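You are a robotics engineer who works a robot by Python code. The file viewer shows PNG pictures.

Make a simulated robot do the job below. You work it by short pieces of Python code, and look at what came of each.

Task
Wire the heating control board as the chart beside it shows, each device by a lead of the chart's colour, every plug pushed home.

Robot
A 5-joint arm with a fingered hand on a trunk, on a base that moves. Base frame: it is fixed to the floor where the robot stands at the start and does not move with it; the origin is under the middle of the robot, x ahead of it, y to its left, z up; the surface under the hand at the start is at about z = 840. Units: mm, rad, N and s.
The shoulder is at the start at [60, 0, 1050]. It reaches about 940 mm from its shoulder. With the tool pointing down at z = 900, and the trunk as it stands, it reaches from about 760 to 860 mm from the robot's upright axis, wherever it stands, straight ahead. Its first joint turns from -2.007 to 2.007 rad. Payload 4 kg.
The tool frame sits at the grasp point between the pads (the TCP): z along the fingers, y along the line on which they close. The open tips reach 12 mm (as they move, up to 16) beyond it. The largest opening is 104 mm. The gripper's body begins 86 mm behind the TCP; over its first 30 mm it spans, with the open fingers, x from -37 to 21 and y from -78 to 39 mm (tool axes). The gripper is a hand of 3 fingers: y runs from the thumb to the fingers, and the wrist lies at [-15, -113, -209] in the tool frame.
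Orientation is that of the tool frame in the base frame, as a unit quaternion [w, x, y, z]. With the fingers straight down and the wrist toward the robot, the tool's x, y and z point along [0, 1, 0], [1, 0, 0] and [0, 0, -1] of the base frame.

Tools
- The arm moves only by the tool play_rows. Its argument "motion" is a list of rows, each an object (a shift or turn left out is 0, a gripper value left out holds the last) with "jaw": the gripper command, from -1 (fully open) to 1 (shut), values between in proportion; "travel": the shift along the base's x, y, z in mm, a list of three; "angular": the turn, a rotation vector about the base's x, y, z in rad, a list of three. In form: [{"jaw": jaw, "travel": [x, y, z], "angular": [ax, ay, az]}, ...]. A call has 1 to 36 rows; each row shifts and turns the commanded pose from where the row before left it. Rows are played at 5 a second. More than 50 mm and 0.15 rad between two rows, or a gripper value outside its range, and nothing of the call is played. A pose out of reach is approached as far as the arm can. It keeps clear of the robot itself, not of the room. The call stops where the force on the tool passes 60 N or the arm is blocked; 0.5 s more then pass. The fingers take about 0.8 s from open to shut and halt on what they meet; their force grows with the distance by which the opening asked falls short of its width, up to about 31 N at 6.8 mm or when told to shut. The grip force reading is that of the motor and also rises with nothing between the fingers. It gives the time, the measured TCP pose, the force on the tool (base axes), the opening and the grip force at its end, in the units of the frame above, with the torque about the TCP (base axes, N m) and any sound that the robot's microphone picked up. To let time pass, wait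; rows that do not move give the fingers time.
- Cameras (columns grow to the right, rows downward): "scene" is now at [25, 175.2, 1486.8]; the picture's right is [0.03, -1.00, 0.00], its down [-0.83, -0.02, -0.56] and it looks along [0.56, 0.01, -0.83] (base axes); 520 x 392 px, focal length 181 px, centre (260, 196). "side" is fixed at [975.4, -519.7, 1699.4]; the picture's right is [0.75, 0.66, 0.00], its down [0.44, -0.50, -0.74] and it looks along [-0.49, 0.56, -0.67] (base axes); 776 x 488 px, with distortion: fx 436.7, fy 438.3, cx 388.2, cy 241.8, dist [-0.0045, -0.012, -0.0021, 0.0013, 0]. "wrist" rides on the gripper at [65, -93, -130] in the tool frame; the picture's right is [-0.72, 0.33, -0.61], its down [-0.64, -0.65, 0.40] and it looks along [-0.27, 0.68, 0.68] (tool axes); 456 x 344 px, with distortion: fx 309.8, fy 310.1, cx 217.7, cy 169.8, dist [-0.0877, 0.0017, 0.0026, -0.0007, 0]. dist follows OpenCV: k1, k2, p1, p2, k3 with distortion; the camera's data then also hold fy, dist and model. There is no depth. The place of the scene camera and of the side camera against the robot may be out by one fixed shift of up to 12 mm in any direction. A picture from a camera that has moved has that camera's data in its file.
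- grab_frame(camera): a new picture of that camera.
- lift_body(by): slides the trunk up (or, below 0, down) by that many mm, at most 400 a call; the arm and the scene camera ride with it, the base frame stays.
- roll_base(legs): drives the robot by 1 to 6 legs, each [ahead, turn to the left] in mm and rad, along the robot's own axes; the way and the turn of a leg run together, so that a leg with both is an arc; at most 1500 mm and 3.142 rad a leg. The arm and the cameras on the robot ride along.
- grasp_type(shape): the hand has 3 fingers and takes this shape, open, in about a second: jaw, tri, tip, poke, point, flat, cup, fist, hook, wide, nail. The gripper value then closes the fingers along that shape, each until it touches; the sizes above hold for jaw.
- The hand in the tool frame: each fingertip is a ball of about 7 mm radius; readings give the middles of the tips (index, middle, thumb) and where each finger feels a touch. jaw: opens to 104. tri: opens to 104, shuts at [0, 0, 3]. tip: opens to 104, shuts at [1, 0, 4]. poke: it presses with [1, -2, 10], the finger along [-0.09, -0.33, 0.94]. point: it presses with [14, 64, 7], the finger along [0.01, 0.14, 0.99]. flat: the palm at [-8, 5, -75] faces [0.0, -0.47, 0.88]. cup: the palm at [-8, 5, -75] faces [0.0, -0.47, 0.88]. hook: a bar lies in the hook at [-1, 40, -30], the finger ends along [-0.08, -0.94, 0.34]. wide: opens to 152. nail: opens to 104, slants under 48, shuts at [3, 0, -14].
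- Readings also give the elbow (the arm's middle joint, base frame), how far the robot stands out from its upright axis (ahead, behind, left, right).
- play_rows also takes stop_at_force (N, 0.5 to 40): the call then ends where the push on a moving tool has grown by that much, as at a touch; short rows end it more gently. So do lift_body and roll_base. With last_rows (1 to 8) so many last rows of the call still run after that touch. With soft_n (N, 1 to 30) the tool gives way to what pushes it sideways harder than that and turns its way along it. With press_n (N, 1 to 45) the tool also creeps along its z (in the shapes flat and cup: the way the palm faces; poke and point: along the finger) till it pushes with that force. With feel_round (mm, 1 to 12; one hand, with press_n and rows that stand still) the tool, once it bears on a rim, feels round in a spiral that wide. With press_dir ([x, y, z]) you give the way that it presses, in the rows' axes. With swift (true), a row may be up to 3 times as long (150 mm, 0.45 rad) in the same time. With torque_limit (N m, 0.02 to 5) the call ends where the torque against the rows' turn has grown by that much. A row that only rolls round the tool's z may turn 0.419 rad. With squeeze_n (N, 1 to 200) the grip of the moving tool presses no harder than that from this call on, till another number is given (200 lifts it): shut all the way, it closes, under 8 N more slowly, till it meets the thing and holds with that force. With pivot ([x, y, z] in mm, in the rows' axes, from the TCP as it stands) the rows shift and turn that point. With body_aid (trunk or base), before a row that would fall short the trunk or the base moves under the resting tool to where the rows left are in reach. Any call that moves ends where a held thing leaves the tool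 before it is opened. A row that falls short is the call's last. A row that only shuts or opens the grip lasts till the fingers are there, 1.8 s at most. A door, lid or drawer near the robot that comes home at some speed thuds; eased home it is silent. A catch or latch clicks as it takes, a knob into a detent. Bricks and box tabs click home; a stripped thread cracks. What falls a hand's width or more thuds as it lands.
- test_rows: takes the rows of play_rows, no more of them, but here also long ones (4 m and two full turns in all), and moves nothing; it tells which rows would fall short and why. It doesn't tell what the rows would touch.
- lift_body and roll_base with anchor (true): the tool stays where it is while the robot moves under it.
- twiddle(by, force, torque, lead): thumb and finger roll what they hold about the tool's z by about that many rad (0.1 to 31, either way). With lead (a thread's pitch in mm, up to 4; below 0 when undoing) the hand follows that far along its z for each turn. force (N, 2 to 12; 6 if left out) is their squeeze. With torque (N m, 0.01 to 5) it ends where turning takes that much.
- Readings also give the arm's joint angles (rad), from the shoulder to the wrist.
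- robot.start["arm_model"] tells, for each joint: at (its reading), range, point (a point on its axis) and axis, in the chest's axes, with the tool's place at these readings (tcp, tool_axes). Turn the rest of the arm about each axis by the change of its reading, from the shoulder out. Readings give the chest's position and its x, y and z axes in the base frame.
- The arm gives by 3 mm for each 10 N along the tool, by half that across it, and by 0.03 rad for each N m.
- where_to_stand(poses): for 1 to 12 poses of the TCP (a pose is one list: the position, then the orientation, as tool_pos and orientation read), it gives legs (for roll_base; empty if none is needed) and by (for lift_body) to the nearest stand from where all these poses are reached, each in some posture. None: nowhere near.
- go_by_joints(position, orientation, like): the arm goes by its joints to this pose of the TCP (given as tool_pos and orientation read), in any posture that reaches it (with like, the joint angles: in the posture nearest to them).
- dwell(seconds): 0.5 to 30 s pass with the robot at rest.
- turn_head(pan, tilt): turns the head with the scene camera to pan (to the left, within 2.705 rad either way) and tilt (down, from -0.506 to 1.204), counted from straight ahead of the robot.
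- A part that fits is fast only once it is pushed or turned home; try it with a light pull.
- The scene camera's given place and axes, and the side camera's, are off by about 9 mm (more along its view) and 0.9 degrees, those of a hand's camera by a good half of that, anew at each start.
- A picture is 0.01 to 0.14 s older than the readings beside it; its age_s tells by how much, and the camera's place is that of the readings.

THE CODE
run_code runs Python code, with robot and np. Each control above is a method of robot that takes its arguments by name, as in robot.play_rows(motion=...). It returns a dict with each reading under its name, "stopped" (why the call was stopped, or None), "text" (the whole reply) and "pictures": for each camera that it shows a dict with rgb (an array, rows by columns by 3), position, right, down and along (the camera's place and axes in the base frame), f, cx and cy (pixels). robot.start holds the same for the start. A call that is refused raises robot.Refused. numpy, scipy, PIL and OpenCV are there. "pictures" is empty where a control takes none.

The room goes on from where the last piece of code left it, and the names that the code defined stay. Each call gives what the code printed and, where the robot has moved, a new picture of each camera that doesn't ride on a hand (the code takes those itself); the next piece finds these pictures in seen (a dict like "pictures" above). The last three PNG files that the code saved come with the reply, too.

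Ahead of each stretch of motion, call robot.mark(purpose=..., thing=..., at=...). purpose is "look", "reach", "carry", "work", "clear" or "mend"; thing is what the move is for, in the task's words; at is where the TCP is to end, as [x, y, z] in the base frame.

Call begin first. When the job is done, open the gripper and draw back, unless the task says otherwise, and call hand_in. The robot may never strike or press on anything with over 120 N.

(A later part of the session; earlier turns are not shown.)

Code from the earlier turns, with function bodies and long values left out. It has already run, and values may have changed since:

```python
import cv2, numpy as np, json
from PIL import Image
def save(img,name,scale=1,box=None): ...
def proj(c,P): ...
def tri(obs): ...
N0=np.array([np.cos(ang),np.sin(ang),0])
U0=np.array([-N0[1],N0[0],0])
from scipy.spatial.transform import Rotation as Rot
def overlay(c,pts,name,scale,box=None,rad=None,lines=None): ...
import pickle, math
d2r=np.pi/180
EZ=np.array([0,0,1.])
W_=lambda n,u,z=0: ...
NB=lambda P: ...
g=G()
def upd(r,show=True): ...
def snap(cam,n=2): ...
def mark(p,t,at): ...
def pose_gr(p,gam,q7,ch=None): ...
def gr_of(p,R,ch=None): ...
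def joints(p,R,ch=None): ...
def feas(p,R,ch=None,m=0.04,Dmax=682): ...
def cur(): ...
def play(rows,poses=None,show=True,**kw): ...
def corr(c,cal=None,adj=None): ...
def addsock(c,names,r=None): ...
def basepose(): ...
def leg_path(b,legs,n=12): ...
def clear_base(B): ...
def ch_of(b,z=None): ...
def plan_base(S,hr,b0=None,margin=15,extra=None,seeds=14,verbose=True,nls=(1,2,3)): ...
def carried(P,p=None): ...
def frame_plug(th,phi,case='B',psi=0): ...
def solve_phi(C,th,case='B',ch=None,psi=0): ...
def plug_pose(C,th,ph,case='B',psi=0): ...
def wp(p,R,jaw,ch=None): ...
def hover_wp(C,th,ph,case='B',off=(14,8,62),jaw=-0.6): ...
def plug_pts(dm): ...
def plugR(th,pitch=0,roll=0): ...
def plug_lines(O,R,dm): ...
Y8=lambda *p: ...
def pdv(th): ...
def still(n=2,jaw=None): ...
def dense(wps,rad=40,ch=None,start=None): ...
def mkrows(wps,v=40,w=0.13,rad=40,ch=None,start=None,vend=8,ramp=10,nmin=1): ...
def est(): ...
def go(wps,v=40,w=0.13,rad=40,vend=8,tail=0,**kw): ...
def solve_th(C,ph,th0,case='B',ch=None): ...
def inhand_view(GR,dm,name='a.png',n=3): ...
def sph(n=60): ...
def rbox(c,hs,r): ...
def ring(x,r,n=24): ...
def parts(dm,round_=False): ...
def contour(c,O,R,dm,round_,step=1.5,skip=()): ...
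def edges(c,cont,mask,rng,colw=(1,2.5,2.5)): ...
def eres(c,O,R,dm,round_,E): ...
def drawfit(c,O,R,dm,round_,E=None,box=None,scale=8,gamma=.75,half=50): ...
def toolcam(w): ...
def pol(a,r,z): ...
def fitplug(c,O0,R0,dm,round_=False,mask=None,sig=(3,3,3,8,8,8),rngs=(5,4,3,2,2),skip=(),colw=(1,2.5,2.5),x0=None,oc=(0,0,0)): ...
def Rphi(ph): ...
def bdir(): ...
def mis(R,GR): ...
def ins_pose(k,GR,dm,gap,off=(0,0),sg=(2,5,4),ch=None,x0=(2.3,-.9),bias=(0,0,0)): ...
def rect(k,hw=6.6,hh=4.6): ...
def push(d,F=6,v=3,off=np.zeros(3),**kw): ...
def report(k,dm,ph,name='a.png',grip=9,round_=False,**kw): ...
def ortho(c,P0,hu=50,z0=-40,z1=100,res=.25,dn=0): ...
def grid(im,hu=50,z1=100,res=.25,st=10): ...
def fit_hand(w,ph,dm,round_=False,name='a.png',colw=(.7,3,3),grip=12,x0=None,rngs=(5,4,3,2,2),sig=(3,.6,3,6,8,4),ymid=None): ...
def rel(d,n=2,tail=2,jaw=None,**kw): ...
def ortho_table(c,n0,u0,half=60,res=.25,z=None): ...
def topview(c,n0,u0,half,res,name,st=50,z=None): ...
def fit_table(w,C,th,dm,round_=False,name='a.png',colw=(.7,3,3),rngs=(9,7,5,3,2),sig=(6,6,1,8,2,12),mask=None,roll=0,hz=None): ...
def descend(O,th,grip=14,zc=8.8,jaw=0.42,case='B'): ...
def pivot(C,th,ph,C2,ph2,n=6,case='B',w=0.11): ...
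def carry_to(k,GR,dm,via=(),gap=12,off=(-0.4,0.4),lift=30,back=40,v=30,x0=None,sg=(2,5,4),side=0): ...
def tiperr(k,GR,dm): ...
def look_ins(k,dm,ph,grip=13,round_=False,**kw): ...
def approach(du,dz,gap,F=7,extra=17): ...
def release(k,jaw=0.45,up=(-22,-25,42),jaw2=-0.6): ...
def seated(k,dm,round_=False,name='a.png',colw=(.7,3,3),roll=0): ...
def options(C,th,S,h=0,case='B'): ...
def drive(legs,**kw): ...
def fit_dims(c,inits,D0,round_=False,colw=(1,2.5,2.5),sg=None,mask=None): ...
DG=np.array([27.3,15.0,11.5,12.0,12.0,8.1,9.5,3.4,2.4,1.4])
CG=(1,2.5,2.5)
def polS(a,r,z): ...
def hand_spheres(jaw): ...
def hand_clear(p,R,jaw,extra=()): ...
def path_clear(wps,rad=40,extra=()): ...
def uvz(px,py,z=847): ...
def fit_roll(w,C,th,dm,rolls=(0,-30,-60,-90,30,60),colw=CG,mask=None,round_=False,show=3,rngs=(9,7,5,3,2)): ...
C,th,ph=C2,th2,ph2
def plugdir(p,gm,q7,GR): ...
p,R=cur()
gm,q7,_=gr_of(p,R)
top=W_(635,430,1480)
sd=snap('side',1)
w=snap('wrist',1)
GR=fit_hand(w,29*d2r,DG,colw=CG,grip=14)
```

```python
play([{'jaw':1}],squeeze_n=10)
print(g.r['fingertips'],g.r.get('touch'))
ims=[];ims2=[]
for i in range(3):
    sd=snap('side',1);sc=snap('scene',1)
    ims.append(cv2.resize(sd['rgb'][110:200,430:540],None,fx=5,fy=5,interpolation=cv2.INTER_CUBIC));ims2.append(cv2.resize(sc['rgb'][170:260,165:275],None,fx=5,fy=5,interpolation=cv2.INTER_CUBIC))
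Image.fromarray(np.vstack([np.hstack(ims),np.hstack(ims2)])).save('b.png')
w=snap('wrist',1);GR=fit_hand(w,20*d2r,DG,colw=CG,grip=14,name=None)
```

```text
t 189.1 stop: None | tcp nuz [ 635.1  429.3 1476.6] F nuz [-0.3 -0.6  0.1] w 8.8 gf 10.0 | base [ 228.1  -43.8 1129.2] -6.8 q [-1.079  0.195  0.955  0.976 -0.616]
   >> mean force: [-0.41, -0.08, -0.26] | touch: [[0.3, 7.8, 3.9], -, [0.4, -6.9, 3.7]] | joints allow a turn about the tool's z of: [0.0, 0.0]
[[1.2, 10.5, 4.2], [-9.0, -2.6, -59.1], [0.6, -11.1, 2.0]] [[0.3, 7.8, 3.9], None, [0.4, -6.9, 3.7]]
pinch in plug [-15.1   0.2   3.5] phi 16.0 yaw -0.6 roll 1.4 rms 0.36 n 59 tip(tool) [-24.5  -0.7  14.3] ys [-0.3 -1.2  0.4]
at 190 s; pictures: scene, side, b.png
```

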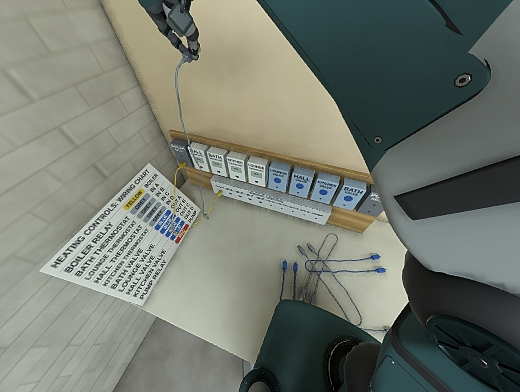

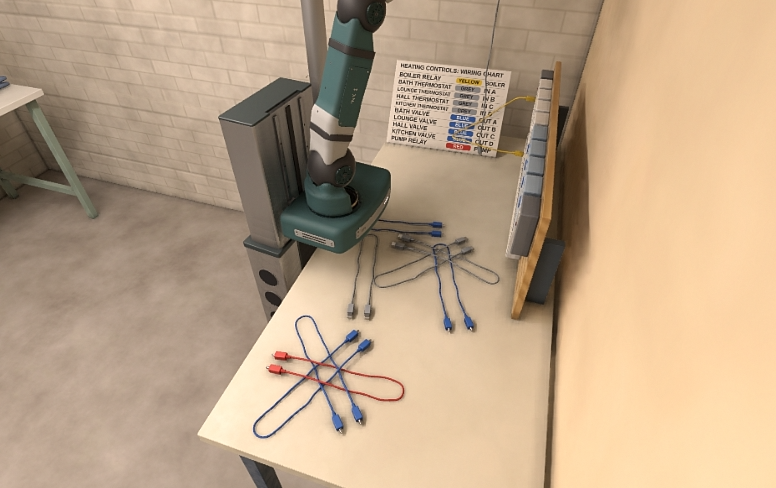

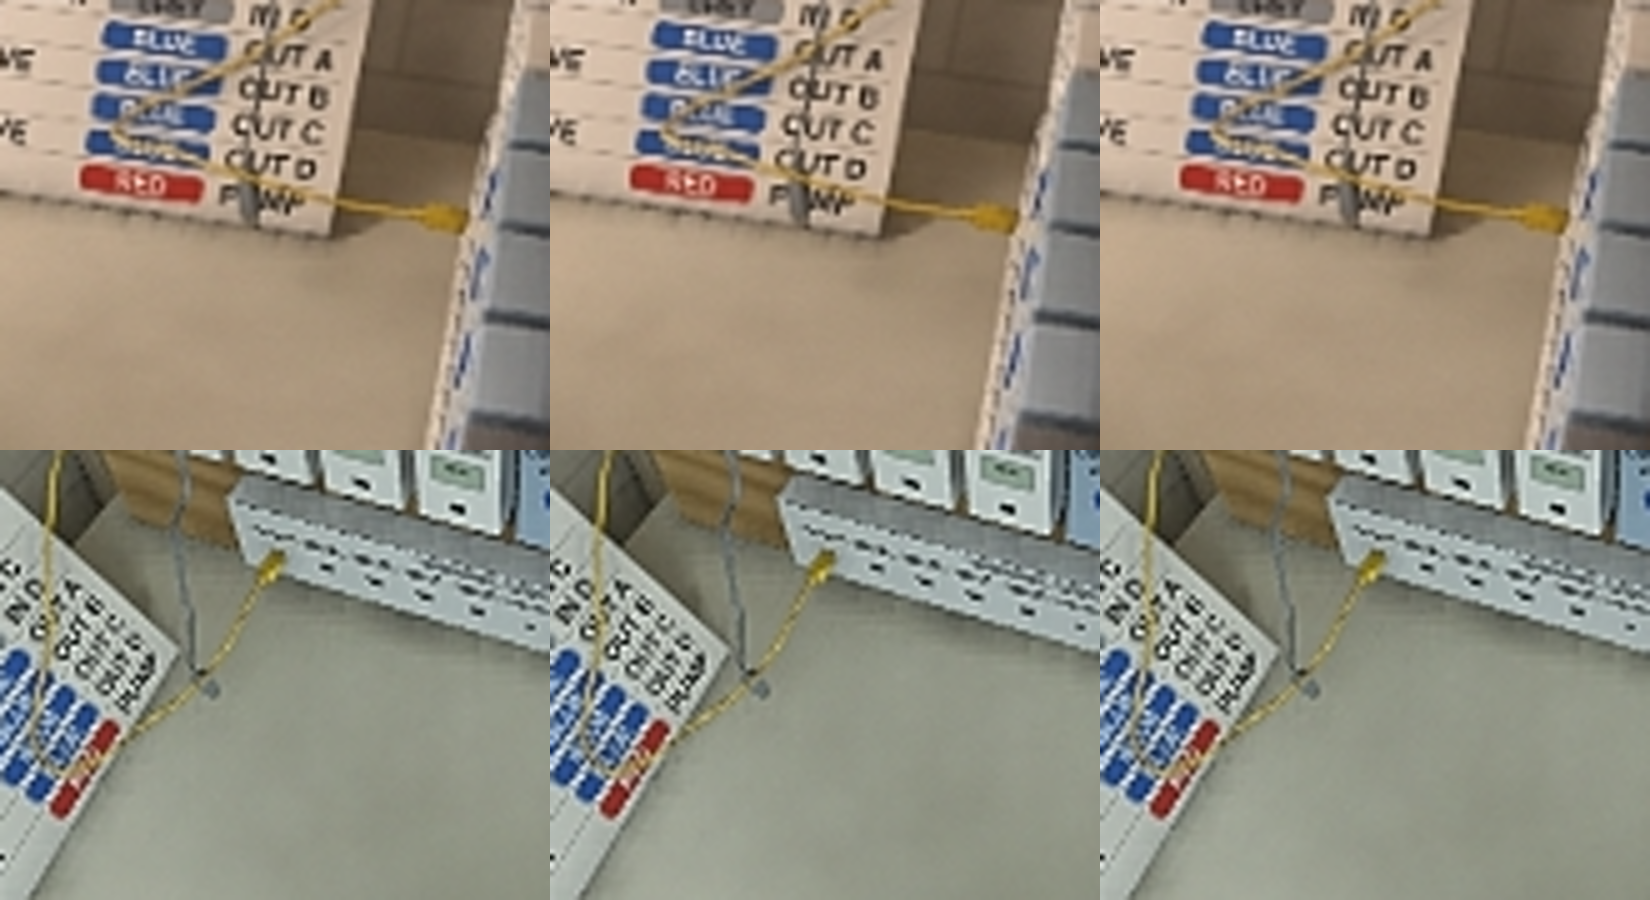

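```python
A=W_(628,470,1548);B=W_(635,335,1535)
for P,gm2,q in ((A,104,-0.75),(B,108,-0.7)):
    print(feas(P,pose_gr(P,gm2*d2r,q)),joints(P,pose_gr(P,gm2*d2r,q)),plugdir(P,gm2*d2r,q,GR))
mark('carry','grey lead',B)
go([(A,104*d2r,-0.75,1),(B,108*d2r,-0.7,1)],v=20,rad=15,vend=4)
print(g.r['fingertips'],g.r.get('touch'))
ims=[];ims2=[]
for i in range(3):
    sd=snap('side',1);sc=snap('scene',1)
    ims.append(cv2.resize(sd['rgb'][110:200,430:540],None,fx=5,fy=5,interpolation=cv2.INTER_CUBIC));ims2.append(cv2.resize(sc['rgb'][170:260,165:275],None,fx=5,fy=5,interpolation=cv2.INTER_CUBIC))
Image.fromarray(np.vstack([np.hstack(ims),np.hstack(ims2)])).save('b.png')
w=snap('wrist',1);GR=fit_hand(w,12*d2r,DG,colw=CG,grip=14,name=None)
```

```text
True (array([-1.132,  0.177,  0.958,  0.679, -0.75 ]), 650.2263767836583) (-10, 27, 26)
True (array([-0.979, -0.127,  1.299,  0.713, -0.7  ]), 597.9598346337731) (-18, 23, 25)
t 193.0 stop: None | tcp nuz [ 632.3  336.8 1534.8] F nuz [-0.4  0.4 -0.1] w 8.6 gf 10.3 | base [ 228.2  -43.8 1129.2] -6.8 q [-0.983 -0.136  1.314  0.702 -0.7  ]
   >> touch: [[1.2, 6.8, 3.4], -, [1.2, -8.4, 2.7]] | joints allow a turn about the tool's z of: [0.0, 0.0]
   err nuz [-2.7  1.8 -0.2] rot [ 0.29 -0.21  0.34]
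[[1.1, 9.7, 3.4], [-9.0, -2.6, -59.1], [0.9, -11.2, 2.5]] [[1.2, 6.8, 3.4], None, [1.2, -8.4, 2.7]]
pinch in plug [-14.7   0.1   3.2] phi 6.5 yaw 0.6 roll 1.4 rms 0.42 n 60 tip(tool) [-25.7  -0.7   9.6] ys [-0.8 -1.2 -0.8]
at 194 s; pictures: scene, side, b.png
```

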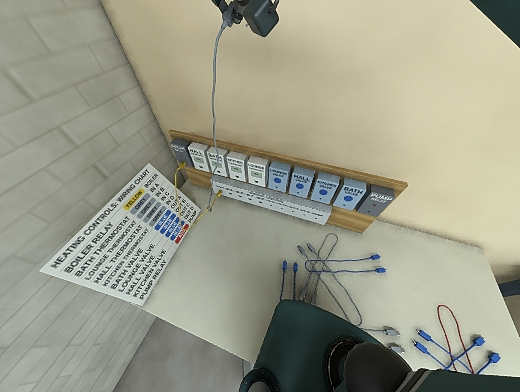

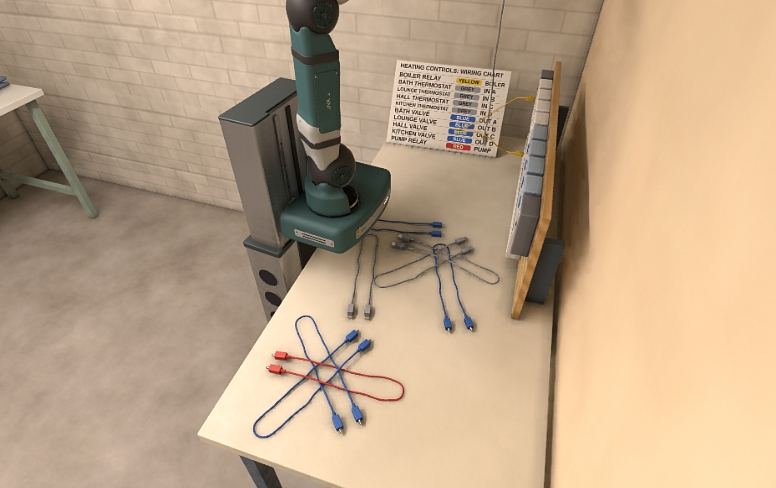

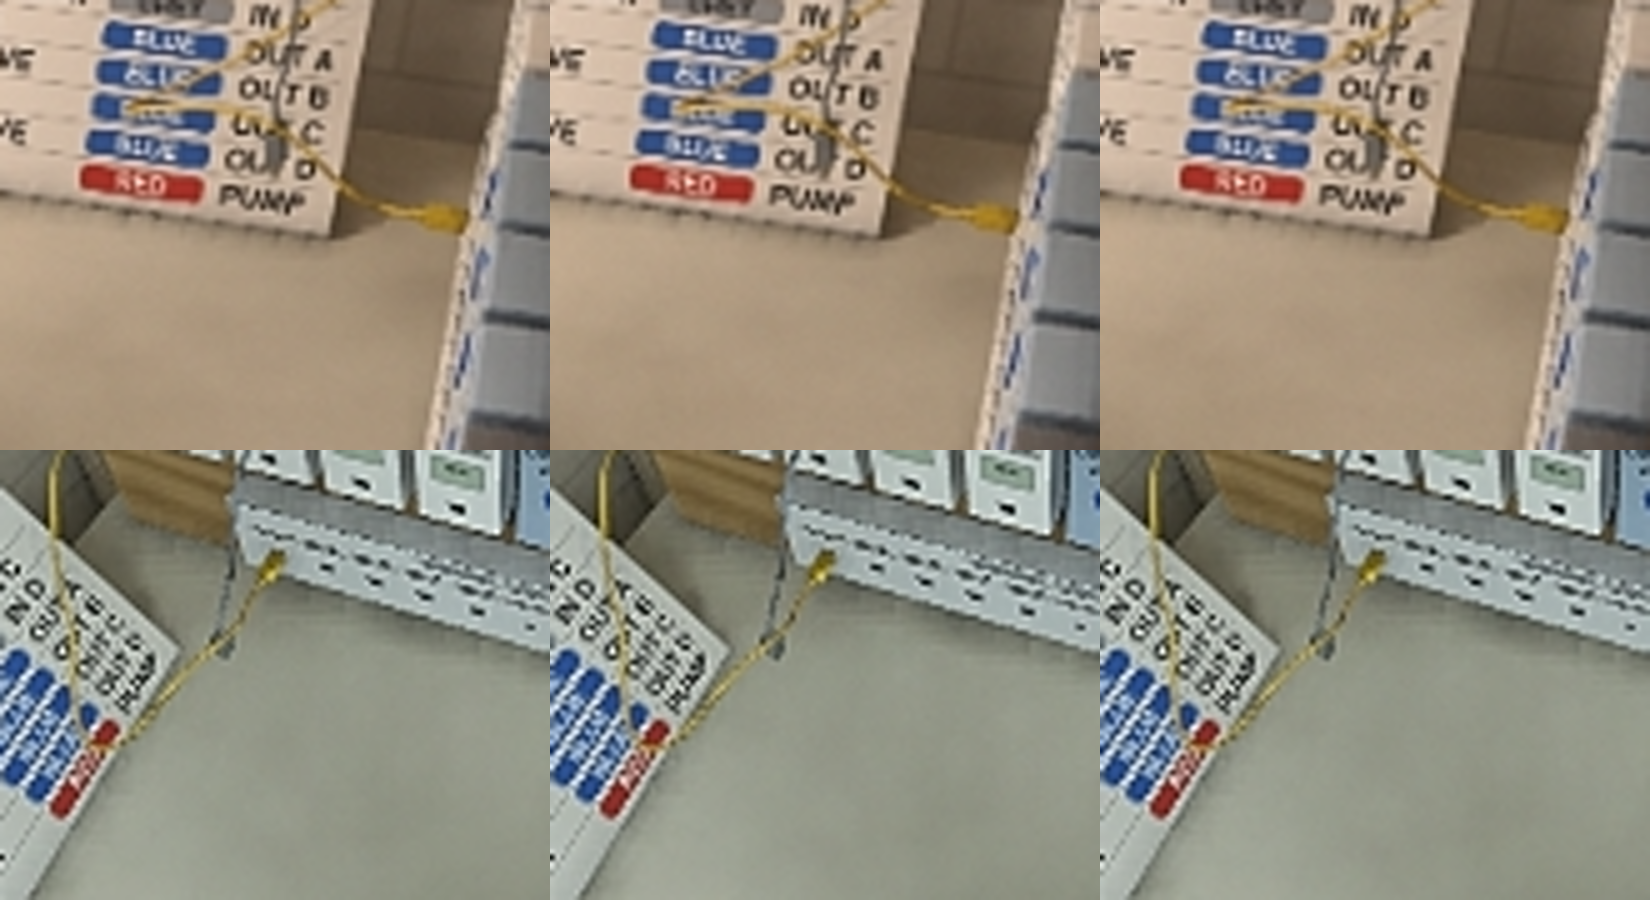

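```python
print(NB(tri([(corr(sd),(485,136)),(corr(sc),(209.4,208))])[0]))
A=W_(645,470,1480);B=W_(660,572,1472)
for P,gm2,q in ((A,104,-0.75),(B,98,-0.8),(B+EZ*100,94,-0.8)):
    print(feas(P,pose_gr(P,gm2*d2r,q)),joints(P,pose_gr(P,gm2*d2r,q)),plugdir(P,gm2*d2r,q,GR))
mark('mend','grey lead',B)
go([(A,104*d2r,-0.75,1),(B,98*d2r,-0.8,1)],v=22,rad=40,vend=3,tail=2)
print(g.r['fingertips'],g.r.get('touch'))
def watch(n=3,b1=(430,110),b2=(165,170),name='b.png',sz=(110,90),sc_=5):
    global sd,sc
    ims=[];ims2=[]
    for i in range(n):
        sd=snap('side',1);sc=snap('scene',1)
        ims.append(cv2.resize(sd['rgb'][b1[1]:b1[1]+sz[1],b1[0]:b1[0]+sz[0]],None,fx=sc_,fy=sc_,interpolation=cv2.INTER_CUBIC));ims2.append(cv2.resize(sc['rgb'][b2[1]:b2[1]+sz[1],b2[0]:b2[0]+sz[0]],None,fx=sc_,fy=sc_,interpolation=cv2.INTER_CUBIC))
    Image.fromarray(np.vstack([np.hstack(ims),np.hstack(ims2)])).save(name)
watch()
w=snap('wrist',1);GR=fit_hand(w,3*d2r,DG,colw=CG,grip=14,name=None)
```

```text
[606.177 496.896 969.619]
True (array([-1.11 ,  0.104,  1.261,  0.45 , -0.75 ]), 604.6868192953683) (-15, 36, 26)
True (array([-1.172,  0.37 ,  0.999,  0.342, -0.8  ]), 644.9389879920973) (-15, 41, 28)
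False (None, 698.4021023954405) (-19, 42, 31)
t 197.6 stop: None | tcp nuz [ 661.7  571.5 1470.4] F nuz [-0.2 -1.3  0.2] w 8.5 gf 9.7 | base [ 228.2  -43.6 1129.2] -6.8 q [-1.169  0.361  1.016  0.33  -0.798]
   >> mean force: [0.06, -0.33, -0.24] | touch: [[0.9, 7.6, 4.5], -, [-0.3, -6.9, 2.5]] | joints allow a turn about the tool's z of: [0.0, 0.0]
   err nuz [ 1.7 -0.5 -1.6] rot [ 0.08  0.06 -0.18]
[[1.7, 11.0, 3.6], [-9.0, -2.6, -59.1], [0.1, -11.0, 2.5]] [[0.9, 7.6, 4.5], None, [-0.3, -6.9, 2.5]]
pinch in plug [-15.2   0.3   3.8] phi 5.9 yaw -0.6 roll 0.8 rms 0.29 n 59 tip(tool) [-26.2  -0.7   9.9] ys [ 0.  -1.2  0.3]
at 198 s; pictures: scene, side, b.png
```

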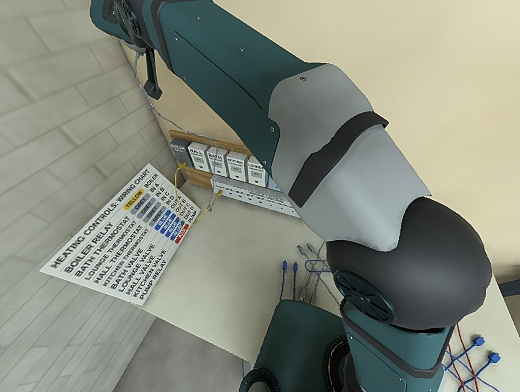

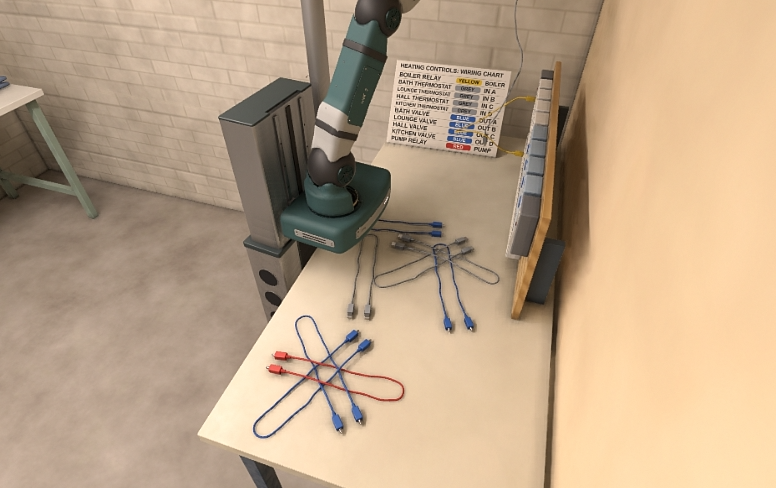

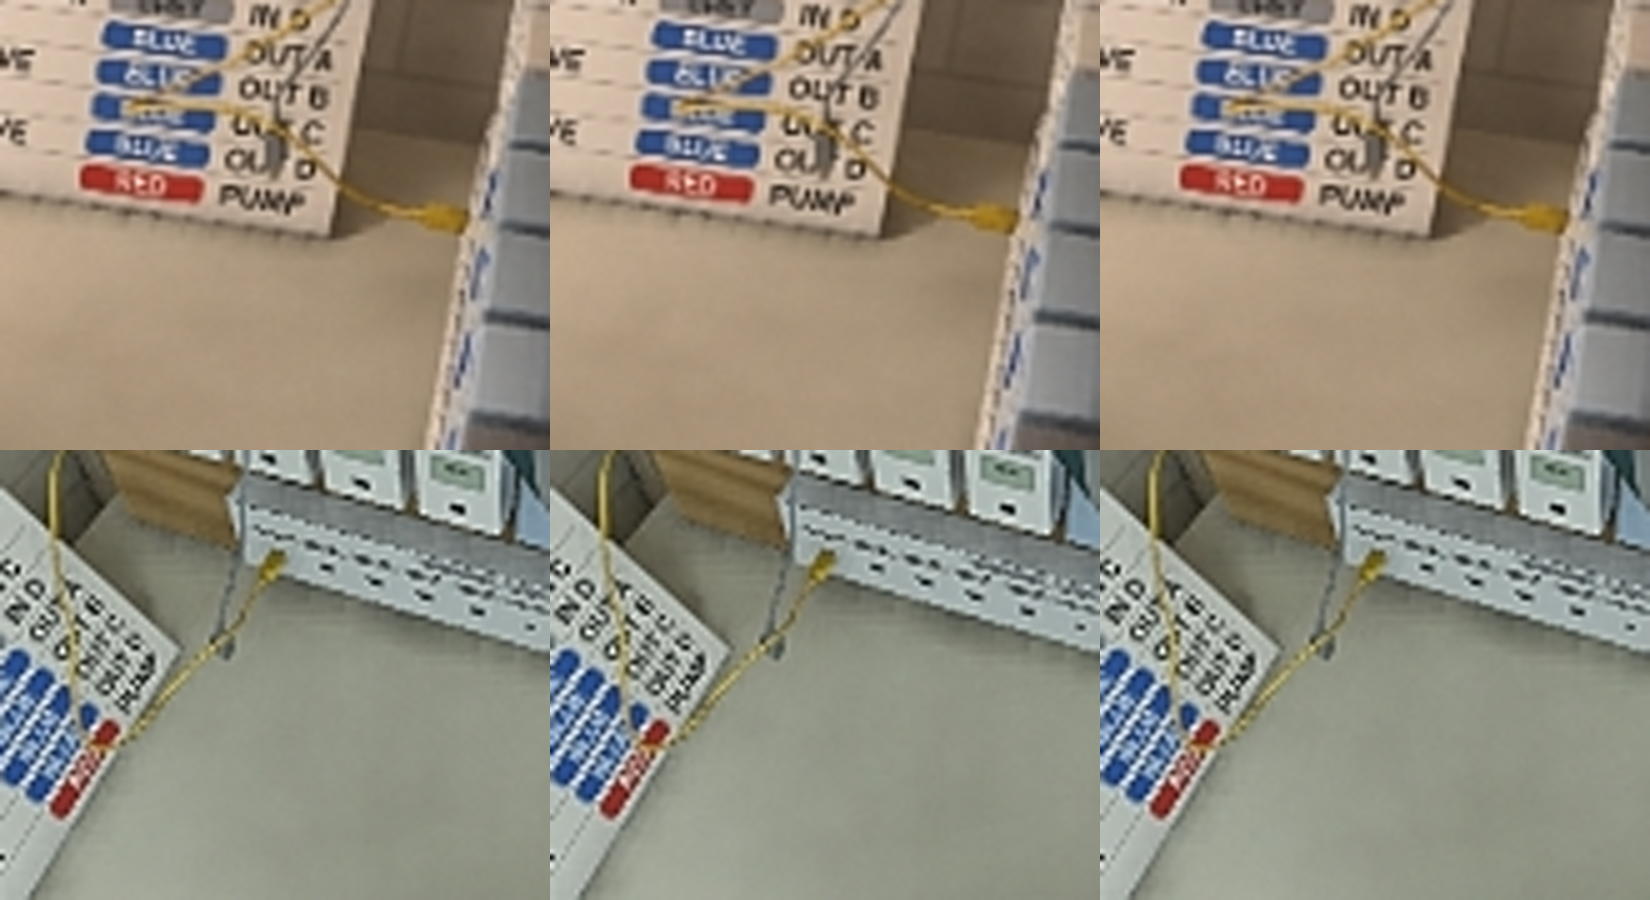

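```python
sd=snap('side',4);sc=snap('scene',4);w=snap('wrist',2)
a=overlay(sd,None,None,6,(440,0,570,180));b=overlay(sc,None,None,5,(110,30,260,246))
Image.fromarray(np.hstack([a,b])).save('a.png')
a=overlay(sd,None,None,16,(465,112,510,162));b=overlay(sc,None,None,16,(187,183,232,233))
Image.fromarray(np.hstack([a,b])).save('b.png')
save(w['rgb'],'c.png',2.2)
print(proj(corr(w),W_(606,497,970)))
print(robot.dwell.__doc__)
```

```text
[[ 1.217e+17 -1.636e+16]]
None
at 198 s; pictures: a.png, b.png, c.png
```

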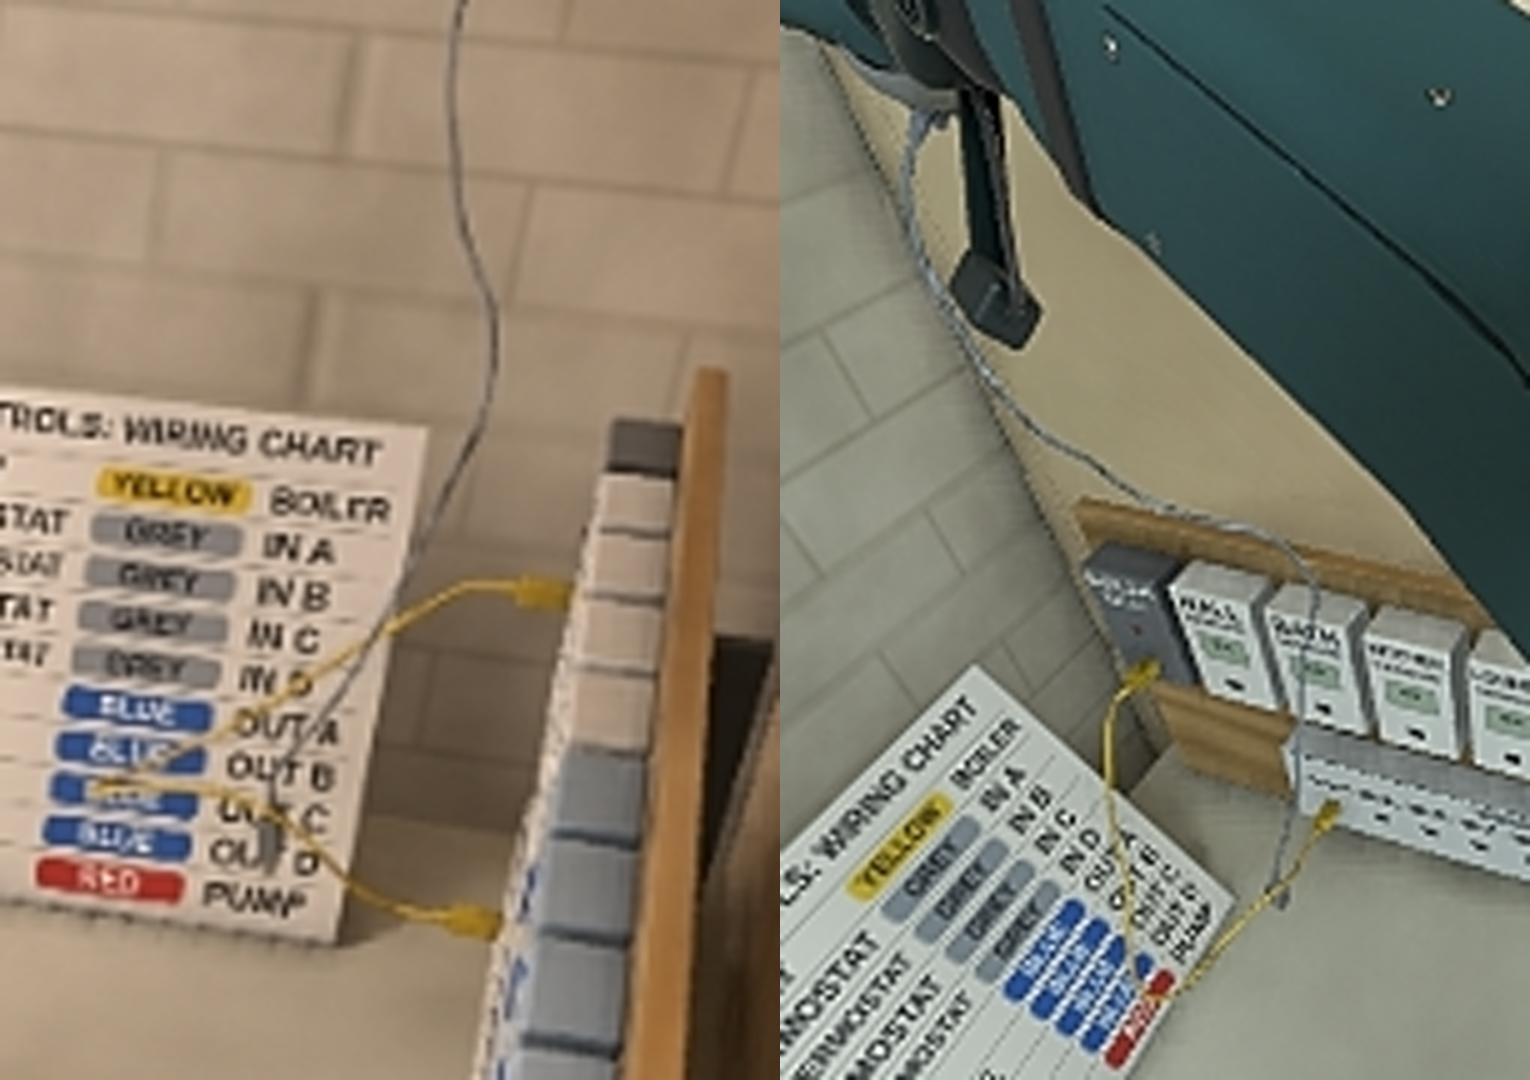

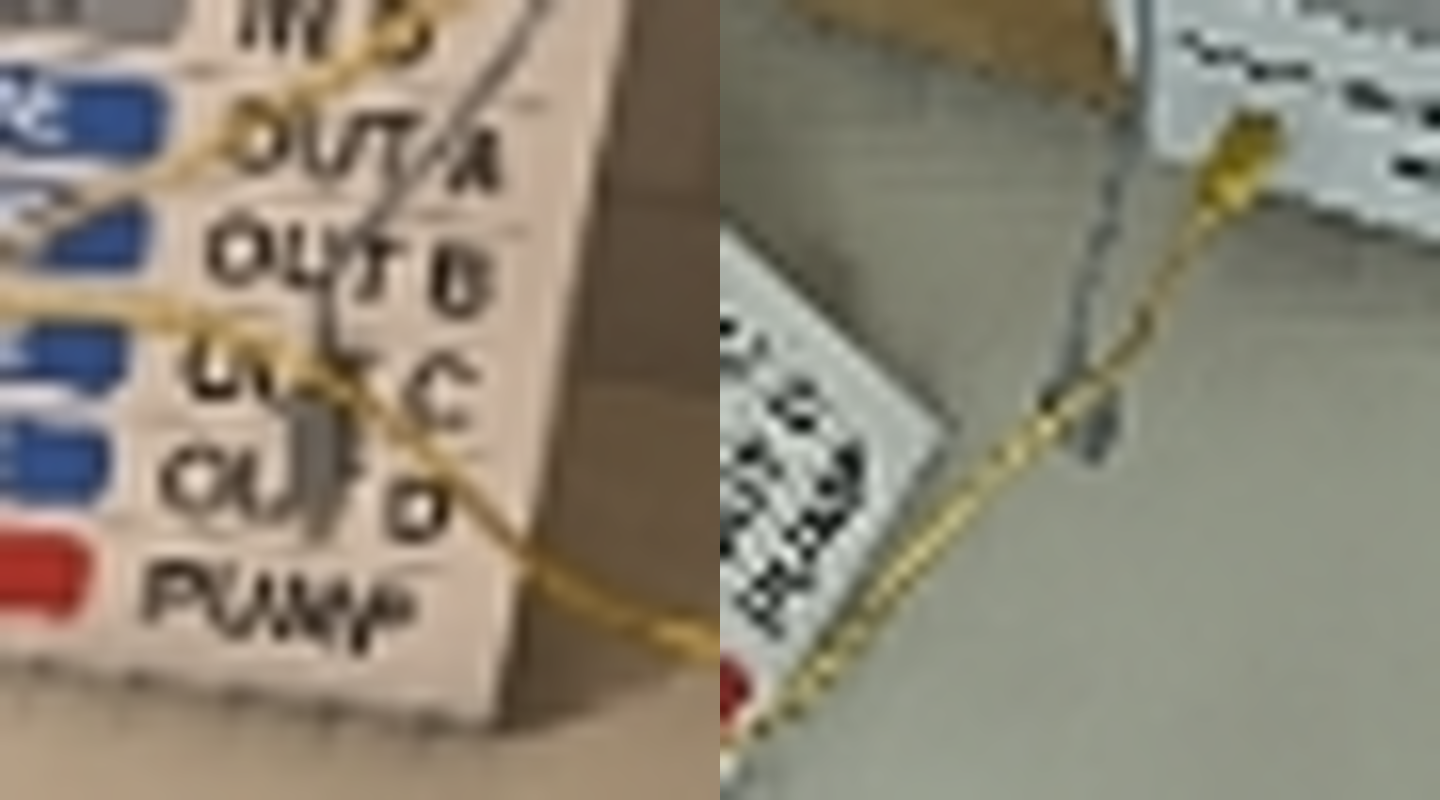

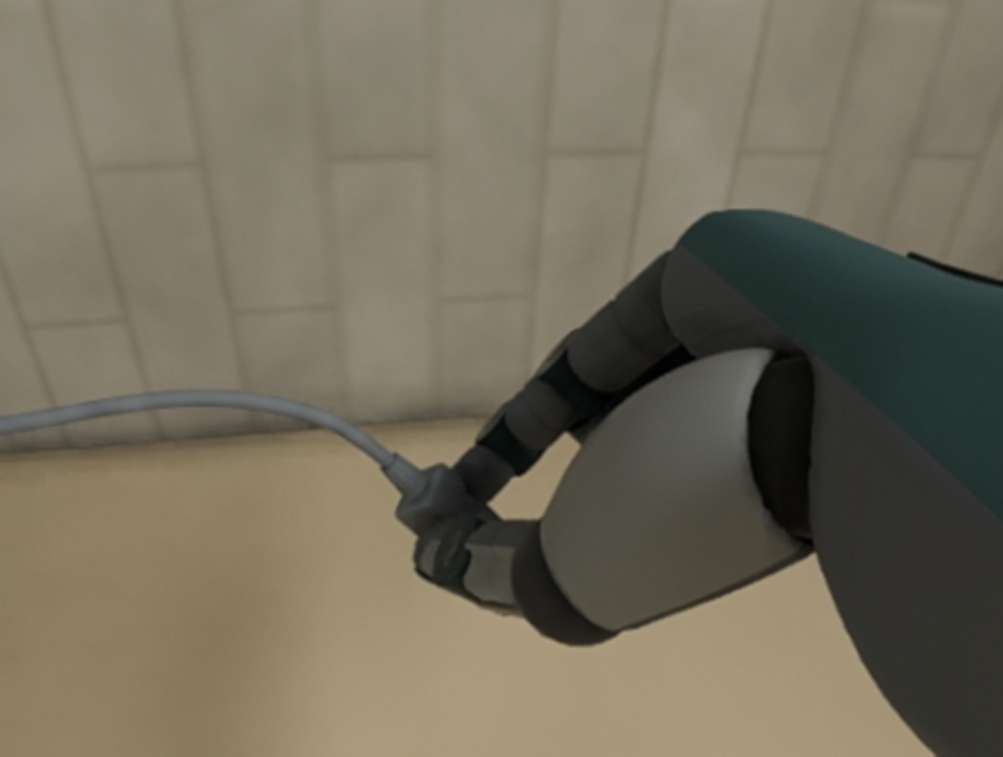

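```python
p,R=cur();mark('mend','grey lead',p+EZ*160)
upd(robot.lift_body(by=160));g.cmd=None
print(g.r['fingertips'],g.r.get('touch'))
watch(3,(440,80),(165,180))
w=snap('wrist',1);GR=fit_hand(w,3*d2r,DG,colw=CG,grip=14,name=None)
```

```text
t 200.9 stop: None | tcp nuz [ 661.4  571.7 1629.7] F nuz [-0.4  0.4  0.5] w 8.6 gf 9.7 | base [ 228.8  -42.7 1288.1] -6.8 q [-1.169  0.361  1.014  0.332 -0.798]
   >> touch: [[1.7, 7.1, 3.7], -, [0.7, -8.3, 2.8]]
[[1.7, 11.0, 3.6], [-9.0, -2.6, -59.1], [0.1, -10.6, 3.5]] [[1.7, 7.1, 3.7], None, [0.7, -8.3, 2.8]]
pinch in plug [-15.2   0.3   3.6] phi 0.7 yaw 1.0 roll 1.2 rms 0.34 n 63 tip(tool) [-26.7  -0.2   7.3] ys [ 0.2 -1.2 -0.6]
at 203 s; pictures: scene, side, b.png
```

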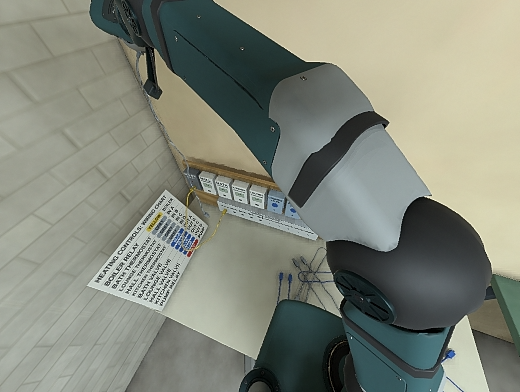

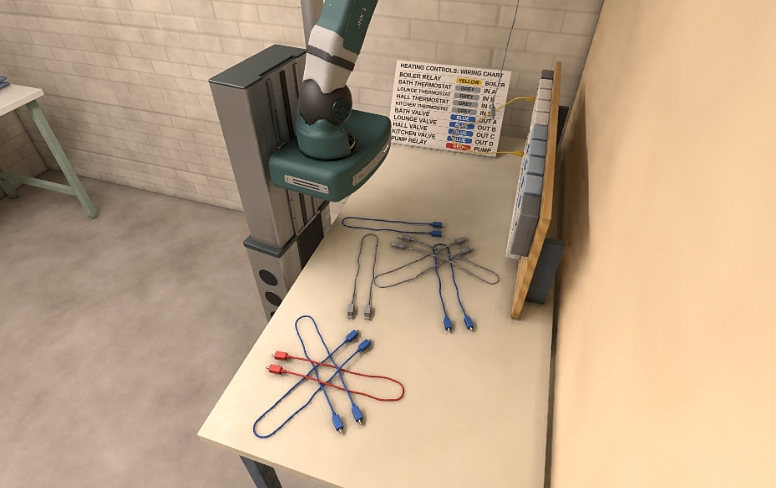

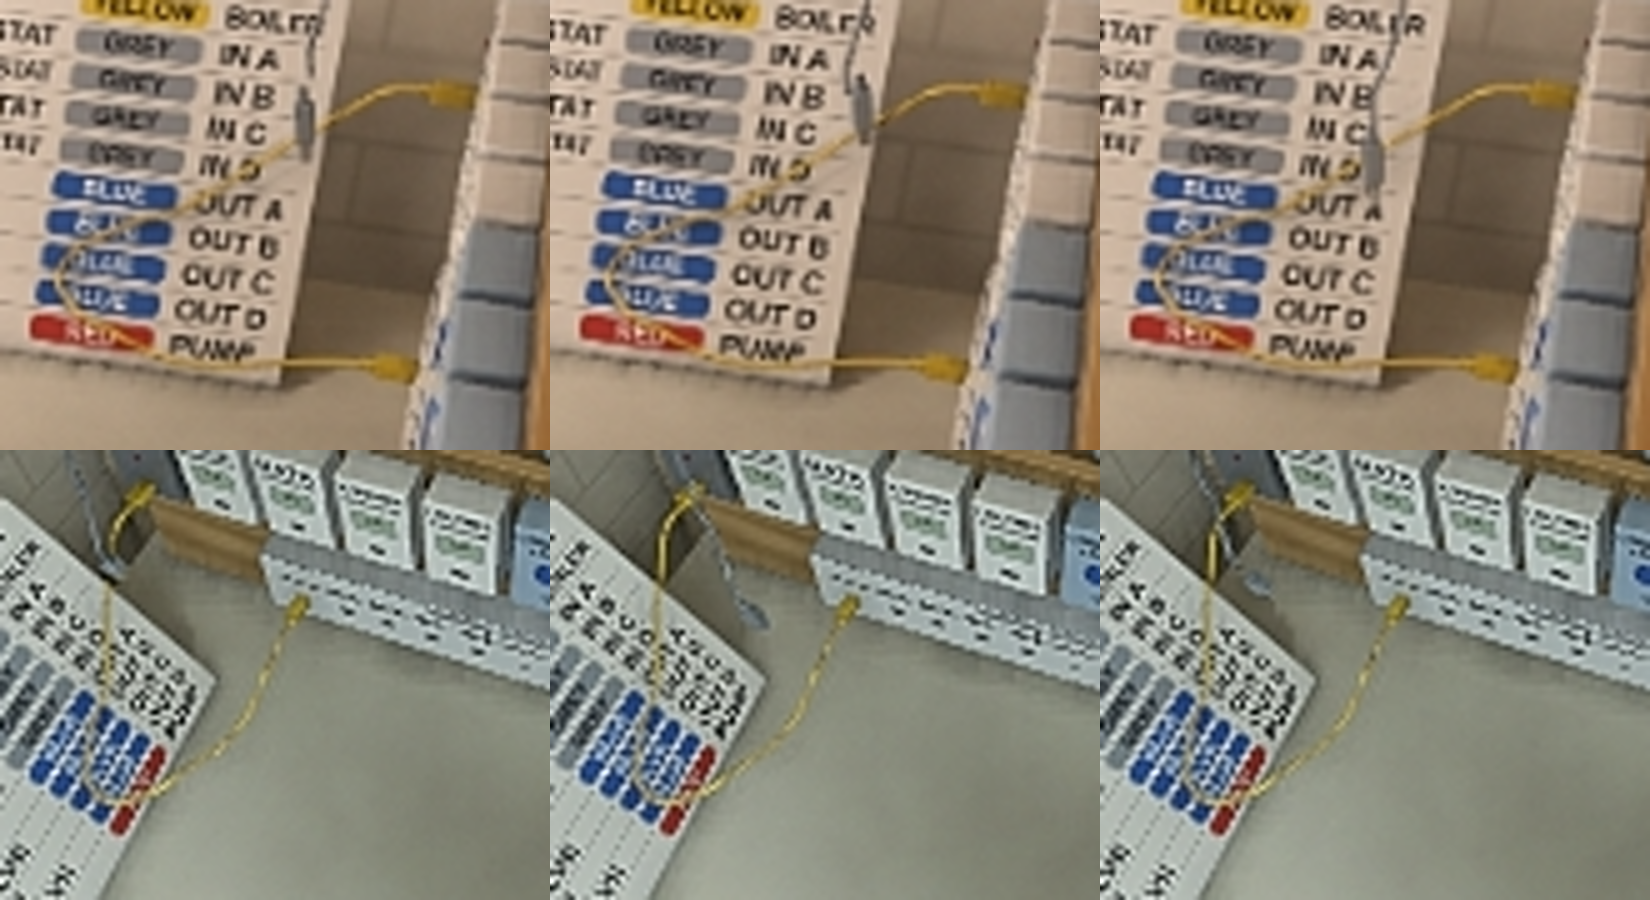

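```python
def hang_az(p,gm,q7,GR):
    Rp=pose_gr(p,gm,q7)@GR[1];x=Rp[:,0];ax=np.cross(x,EZ);a=math.atan2(np.linalg.norm(ax),x[2])
    nrm=Rot.from_rotvec(ax/np.linalg.norm(ax)*a).apply(-Rp[:,2]);return math.atan2(nrm@U0,nrm@N0)/d2r
A=W_(645,335,1600);B=W_(640,330,1478);Cc=W_(610,340,1440);D=W_(500,380,1290)
for P,gm2,q in ((A,110,-0.8),(B,125,-0.7),(B,125,-0.5),(Cc,128,-0.6),(D,135,-0.6)):
    print(feas(P,pose_gr(P,gm2*d2r,q)),joints(P,pose_gr(P,gm2*d2r,q)),plugdir(P,gm2*d2r,q,GR),hang_az(P,gm2*d2r,q,GR))
```

```text
True (array([-0.971, -0.2  ,  1.633,  0.487, -0.8  ]), 529.7250692941453) (-20, 42, 19) 5.401581709856413
True (array([-0.965, -0.141,  1.778,  0.544, -0.7  ]), 495.4556460628695) (-14, 31, 9) -3.3582144003790857
True (array([-0.95 , -0.138,  1.772,  0.548, -0.5  ]), 496.9991774063269) (-24, 23, 14) -8.550091091191783
True (array([-1.015, -0.149,  1.866,  0.517, -0.6  ]), 473.48902363708163) (-15, 26, 9) -4.315133449547371
True (array([-1.248, -0.069,  2.167,  0.258, -0.6  ]), 391.19115610391896) (2, 23, 3) 4.975168417037626
at 203 s; pictures: none, as the robot has not moved
```

```python
D2=W_(520,420,1150)
mark('carry','grey lead',D2)
go([(A,112*d2r,-0.55,1),(B,125*d2r,-0.25,1)],v=32,rad=70,vend=6)
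go([(Cc,128*d2r,-0.2,1),(D,135*d2r,-0.15,1),(D2,138*d2r,-0.1,1)],v=30,rad=40,vend=12)
print(g.r['fingertips'],g.r.get('touch'))
w=snap('wrist',1);GR=fit_hand(w,-3*d2r,DG,colw=CG,grip=14,name=None)
sd=snap('side',1);sc=snap('scene',1);topview(corr(sc),560,400,230,0.5,'b.png',st=25);topview(corr(sd),560,400,230,0.5,'c.png',st=25)
```

```text
t 206.7 stop: None | tcp nuz [ 639.7  329.7 1478.4] F nuz [0.8 0.1 0. ] w 8.8 gf 10.5 | base [ 229.1  -42.8 1289. ] -6.8 q [-0.932 -0.141  1.775  0.548 -0.253]
   >> touch: [[0.7, 7.1, 4.0], -, [0.4, -8.3, 3.3]] | joints allow a turn about the tool's z of: [0.0, 0.0]
   err nuz [-0.3 -0.3  0.4] rot [-0.22 -0.11  0.11]
t 210.1 stop: None | tcp nuz [ 518.5  418.4 1149.5] F nuz [ 0.   0.3 -0.4] w 8.1 gf 10.2 | base [ 229.2  -42.6 1289. ] -6.8 q [-1.211  0.307  2.15  -0.049 -0.101]
   >> touch: [[1.5, 8.9, 3.2], -, [-0.7, -6.6, 3.6]] | joints allow a turn about the tool's z of: [0.0, 0.0]
   err nuz [-1.5 -1.6 -0.5] rot [-0.12 -0.08  0.09]
[[1.2, 11.4, 4.2], [-9.0, -2.6, -59.1], [-0.3, -11.5, 2.8]] [[1.5, 8.9, 3.2], None, [-0.7, -6.6, 3.6]]
pinch in plug [-15.2   0.3   4.2] phi -4.2 yaw 1.0 roll 1.1 rms 0.33 n 63 tip(tool) [-26.9   0.2   5.7] ys [-0.  -1.2  1.2]
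at 211 s; pictures: scene, side, b.png, c.png
```

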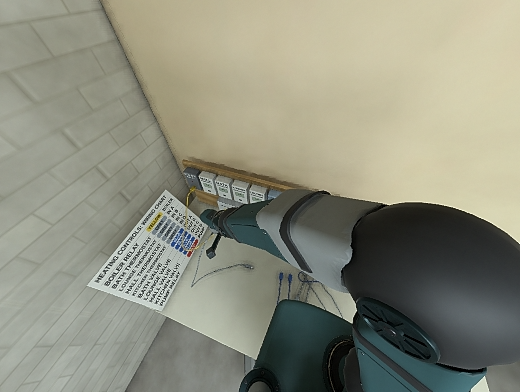

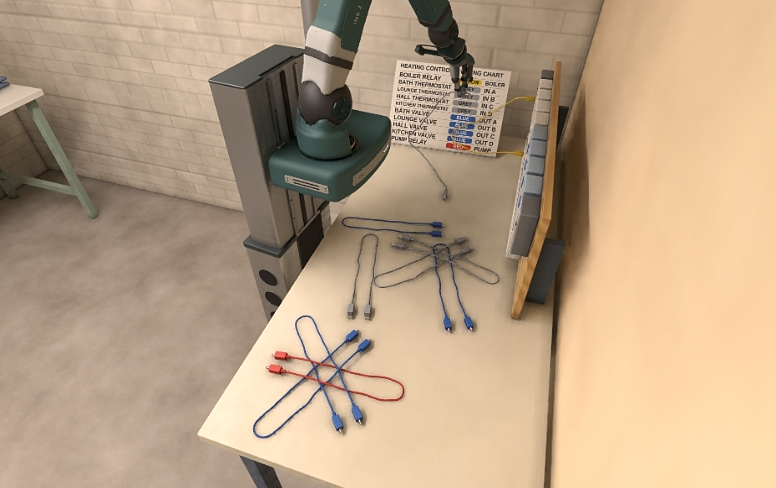

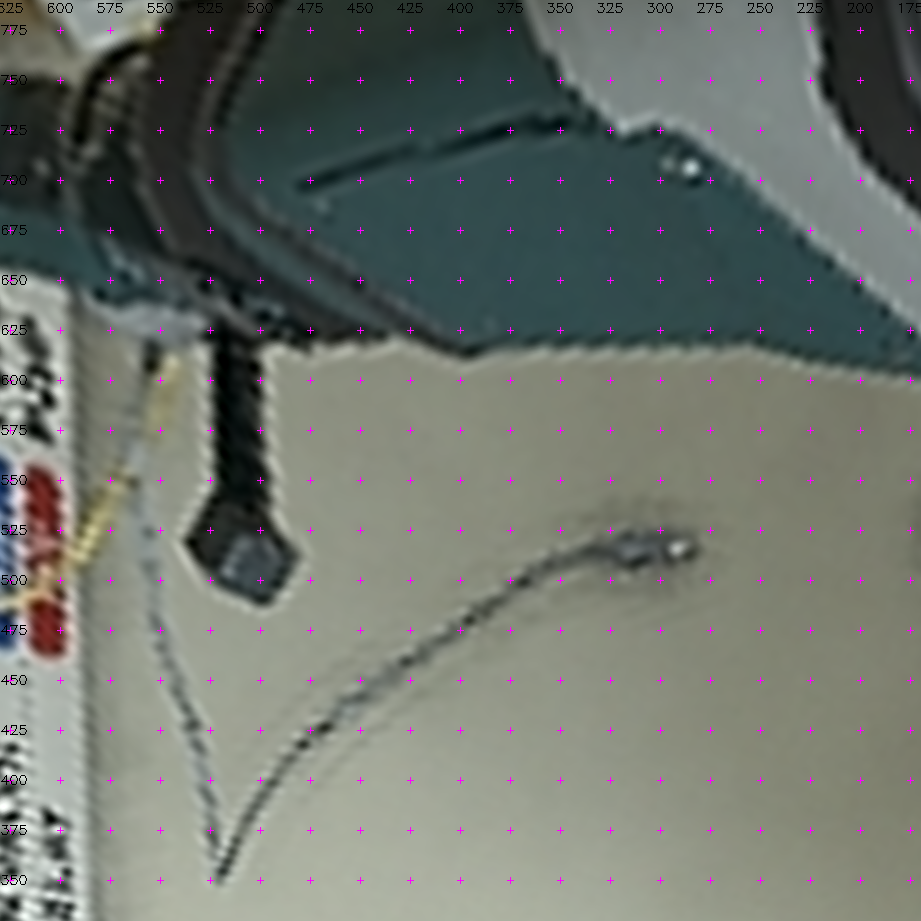

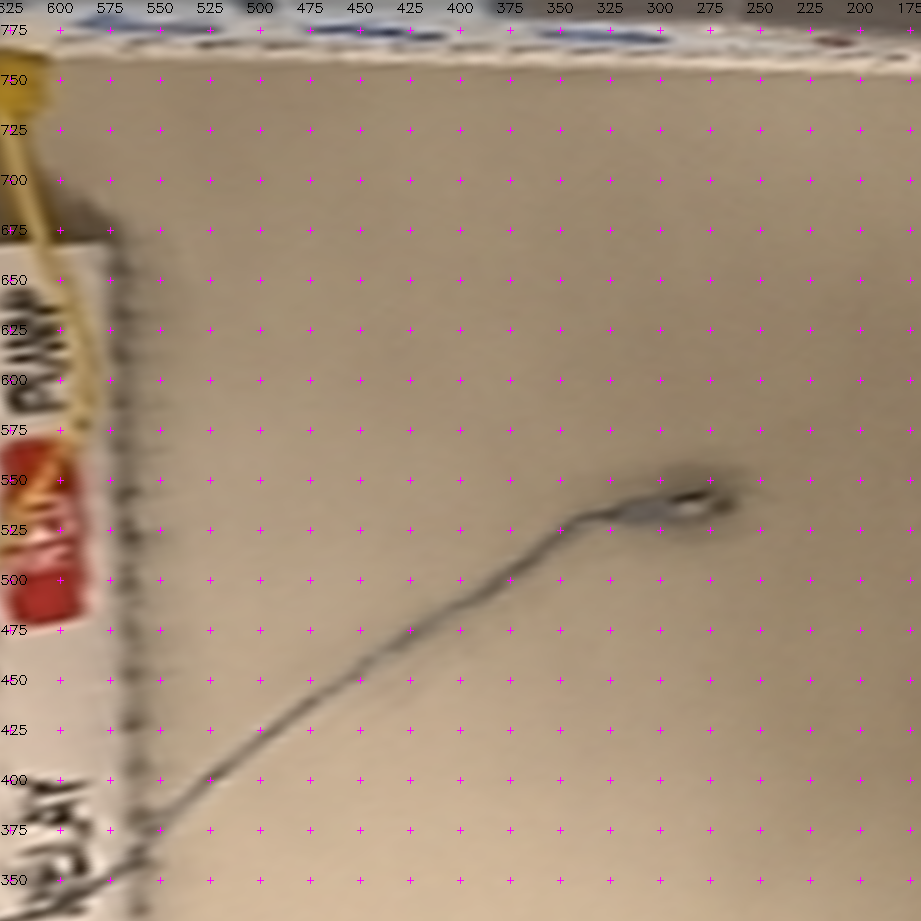

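```python
A=W_(190,520,1245)
print(feas(A,pose_gr(A,125*d2r,-0.9)),joints(A,pose_gr(A,125*d2r,-0.9)),plugdir(A,125*d2r,-0.9,GR))
mark('mend','grey lead',A)
go([(W_(350,490,1210),131*d2r,-0.6,1),(A,125*d2r,-0.9,1)],v=36,rad=80,vend=8)
print(g.r['fingertips'],g.r.get('touch'))
sd=snap('side',1);sc=snap('scene',1);topview(corr(sc),460,400,230,0.5,'b.png',st=25);topview(corr(sd),460,400,230,0.5,'c.png',st=25)
w=snap('wrist',1);GR=fit_hand(w,-5*d2r,DG,colw=CG,grip=14,name=None)
```

```text
True (array([-1.893,  0.224,  2.06 , -0.103, -0.9  ]), 421.516448246191) (48, 44, 4)
t 214.3 stop: None | tcp nuz [ 225.2  514.2 1238.7] F nuz [-0.3  0.3 -0.4] w 8.7 gf 9.9 | base [ 229.1  -42.5 1289. ] -6.8 q [-1.829  0.208  2.084 -0.087 -0.836]
   >> touch: [[0.7, 7.6, 4.0], -, [1.3, -8.0, 3.3]] | out of reach, approached as far as the arm can: row 12 (row 12: the arm would meet the robot's body; short by 21.0 mm and 0.07 rad) | joints allow a turn about the tool's z of: [0.0, 0.0]
   err nuz [35.2 -5.8 -6.3] rot [-1.77  2.81 -5.76]
[[1.2, 10.0, 3.9], [-9.0, -2.6, -59.1], [0.8, -11.9, 2.8]] [[0.7, 7.6, 4.0], None, [1.3, -8.0, 3.3]]
pinch in plug [-14.3   0.2   3.5] phi -1.1 yaw -1.4 roll 0.7 rms 0.47 n 60 tip(tool) [-25.8  -1.6   6.4] ys [-1.  -1.2 -0.2]
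at 214 s; pictures: scene, side, b.png, c.png
```

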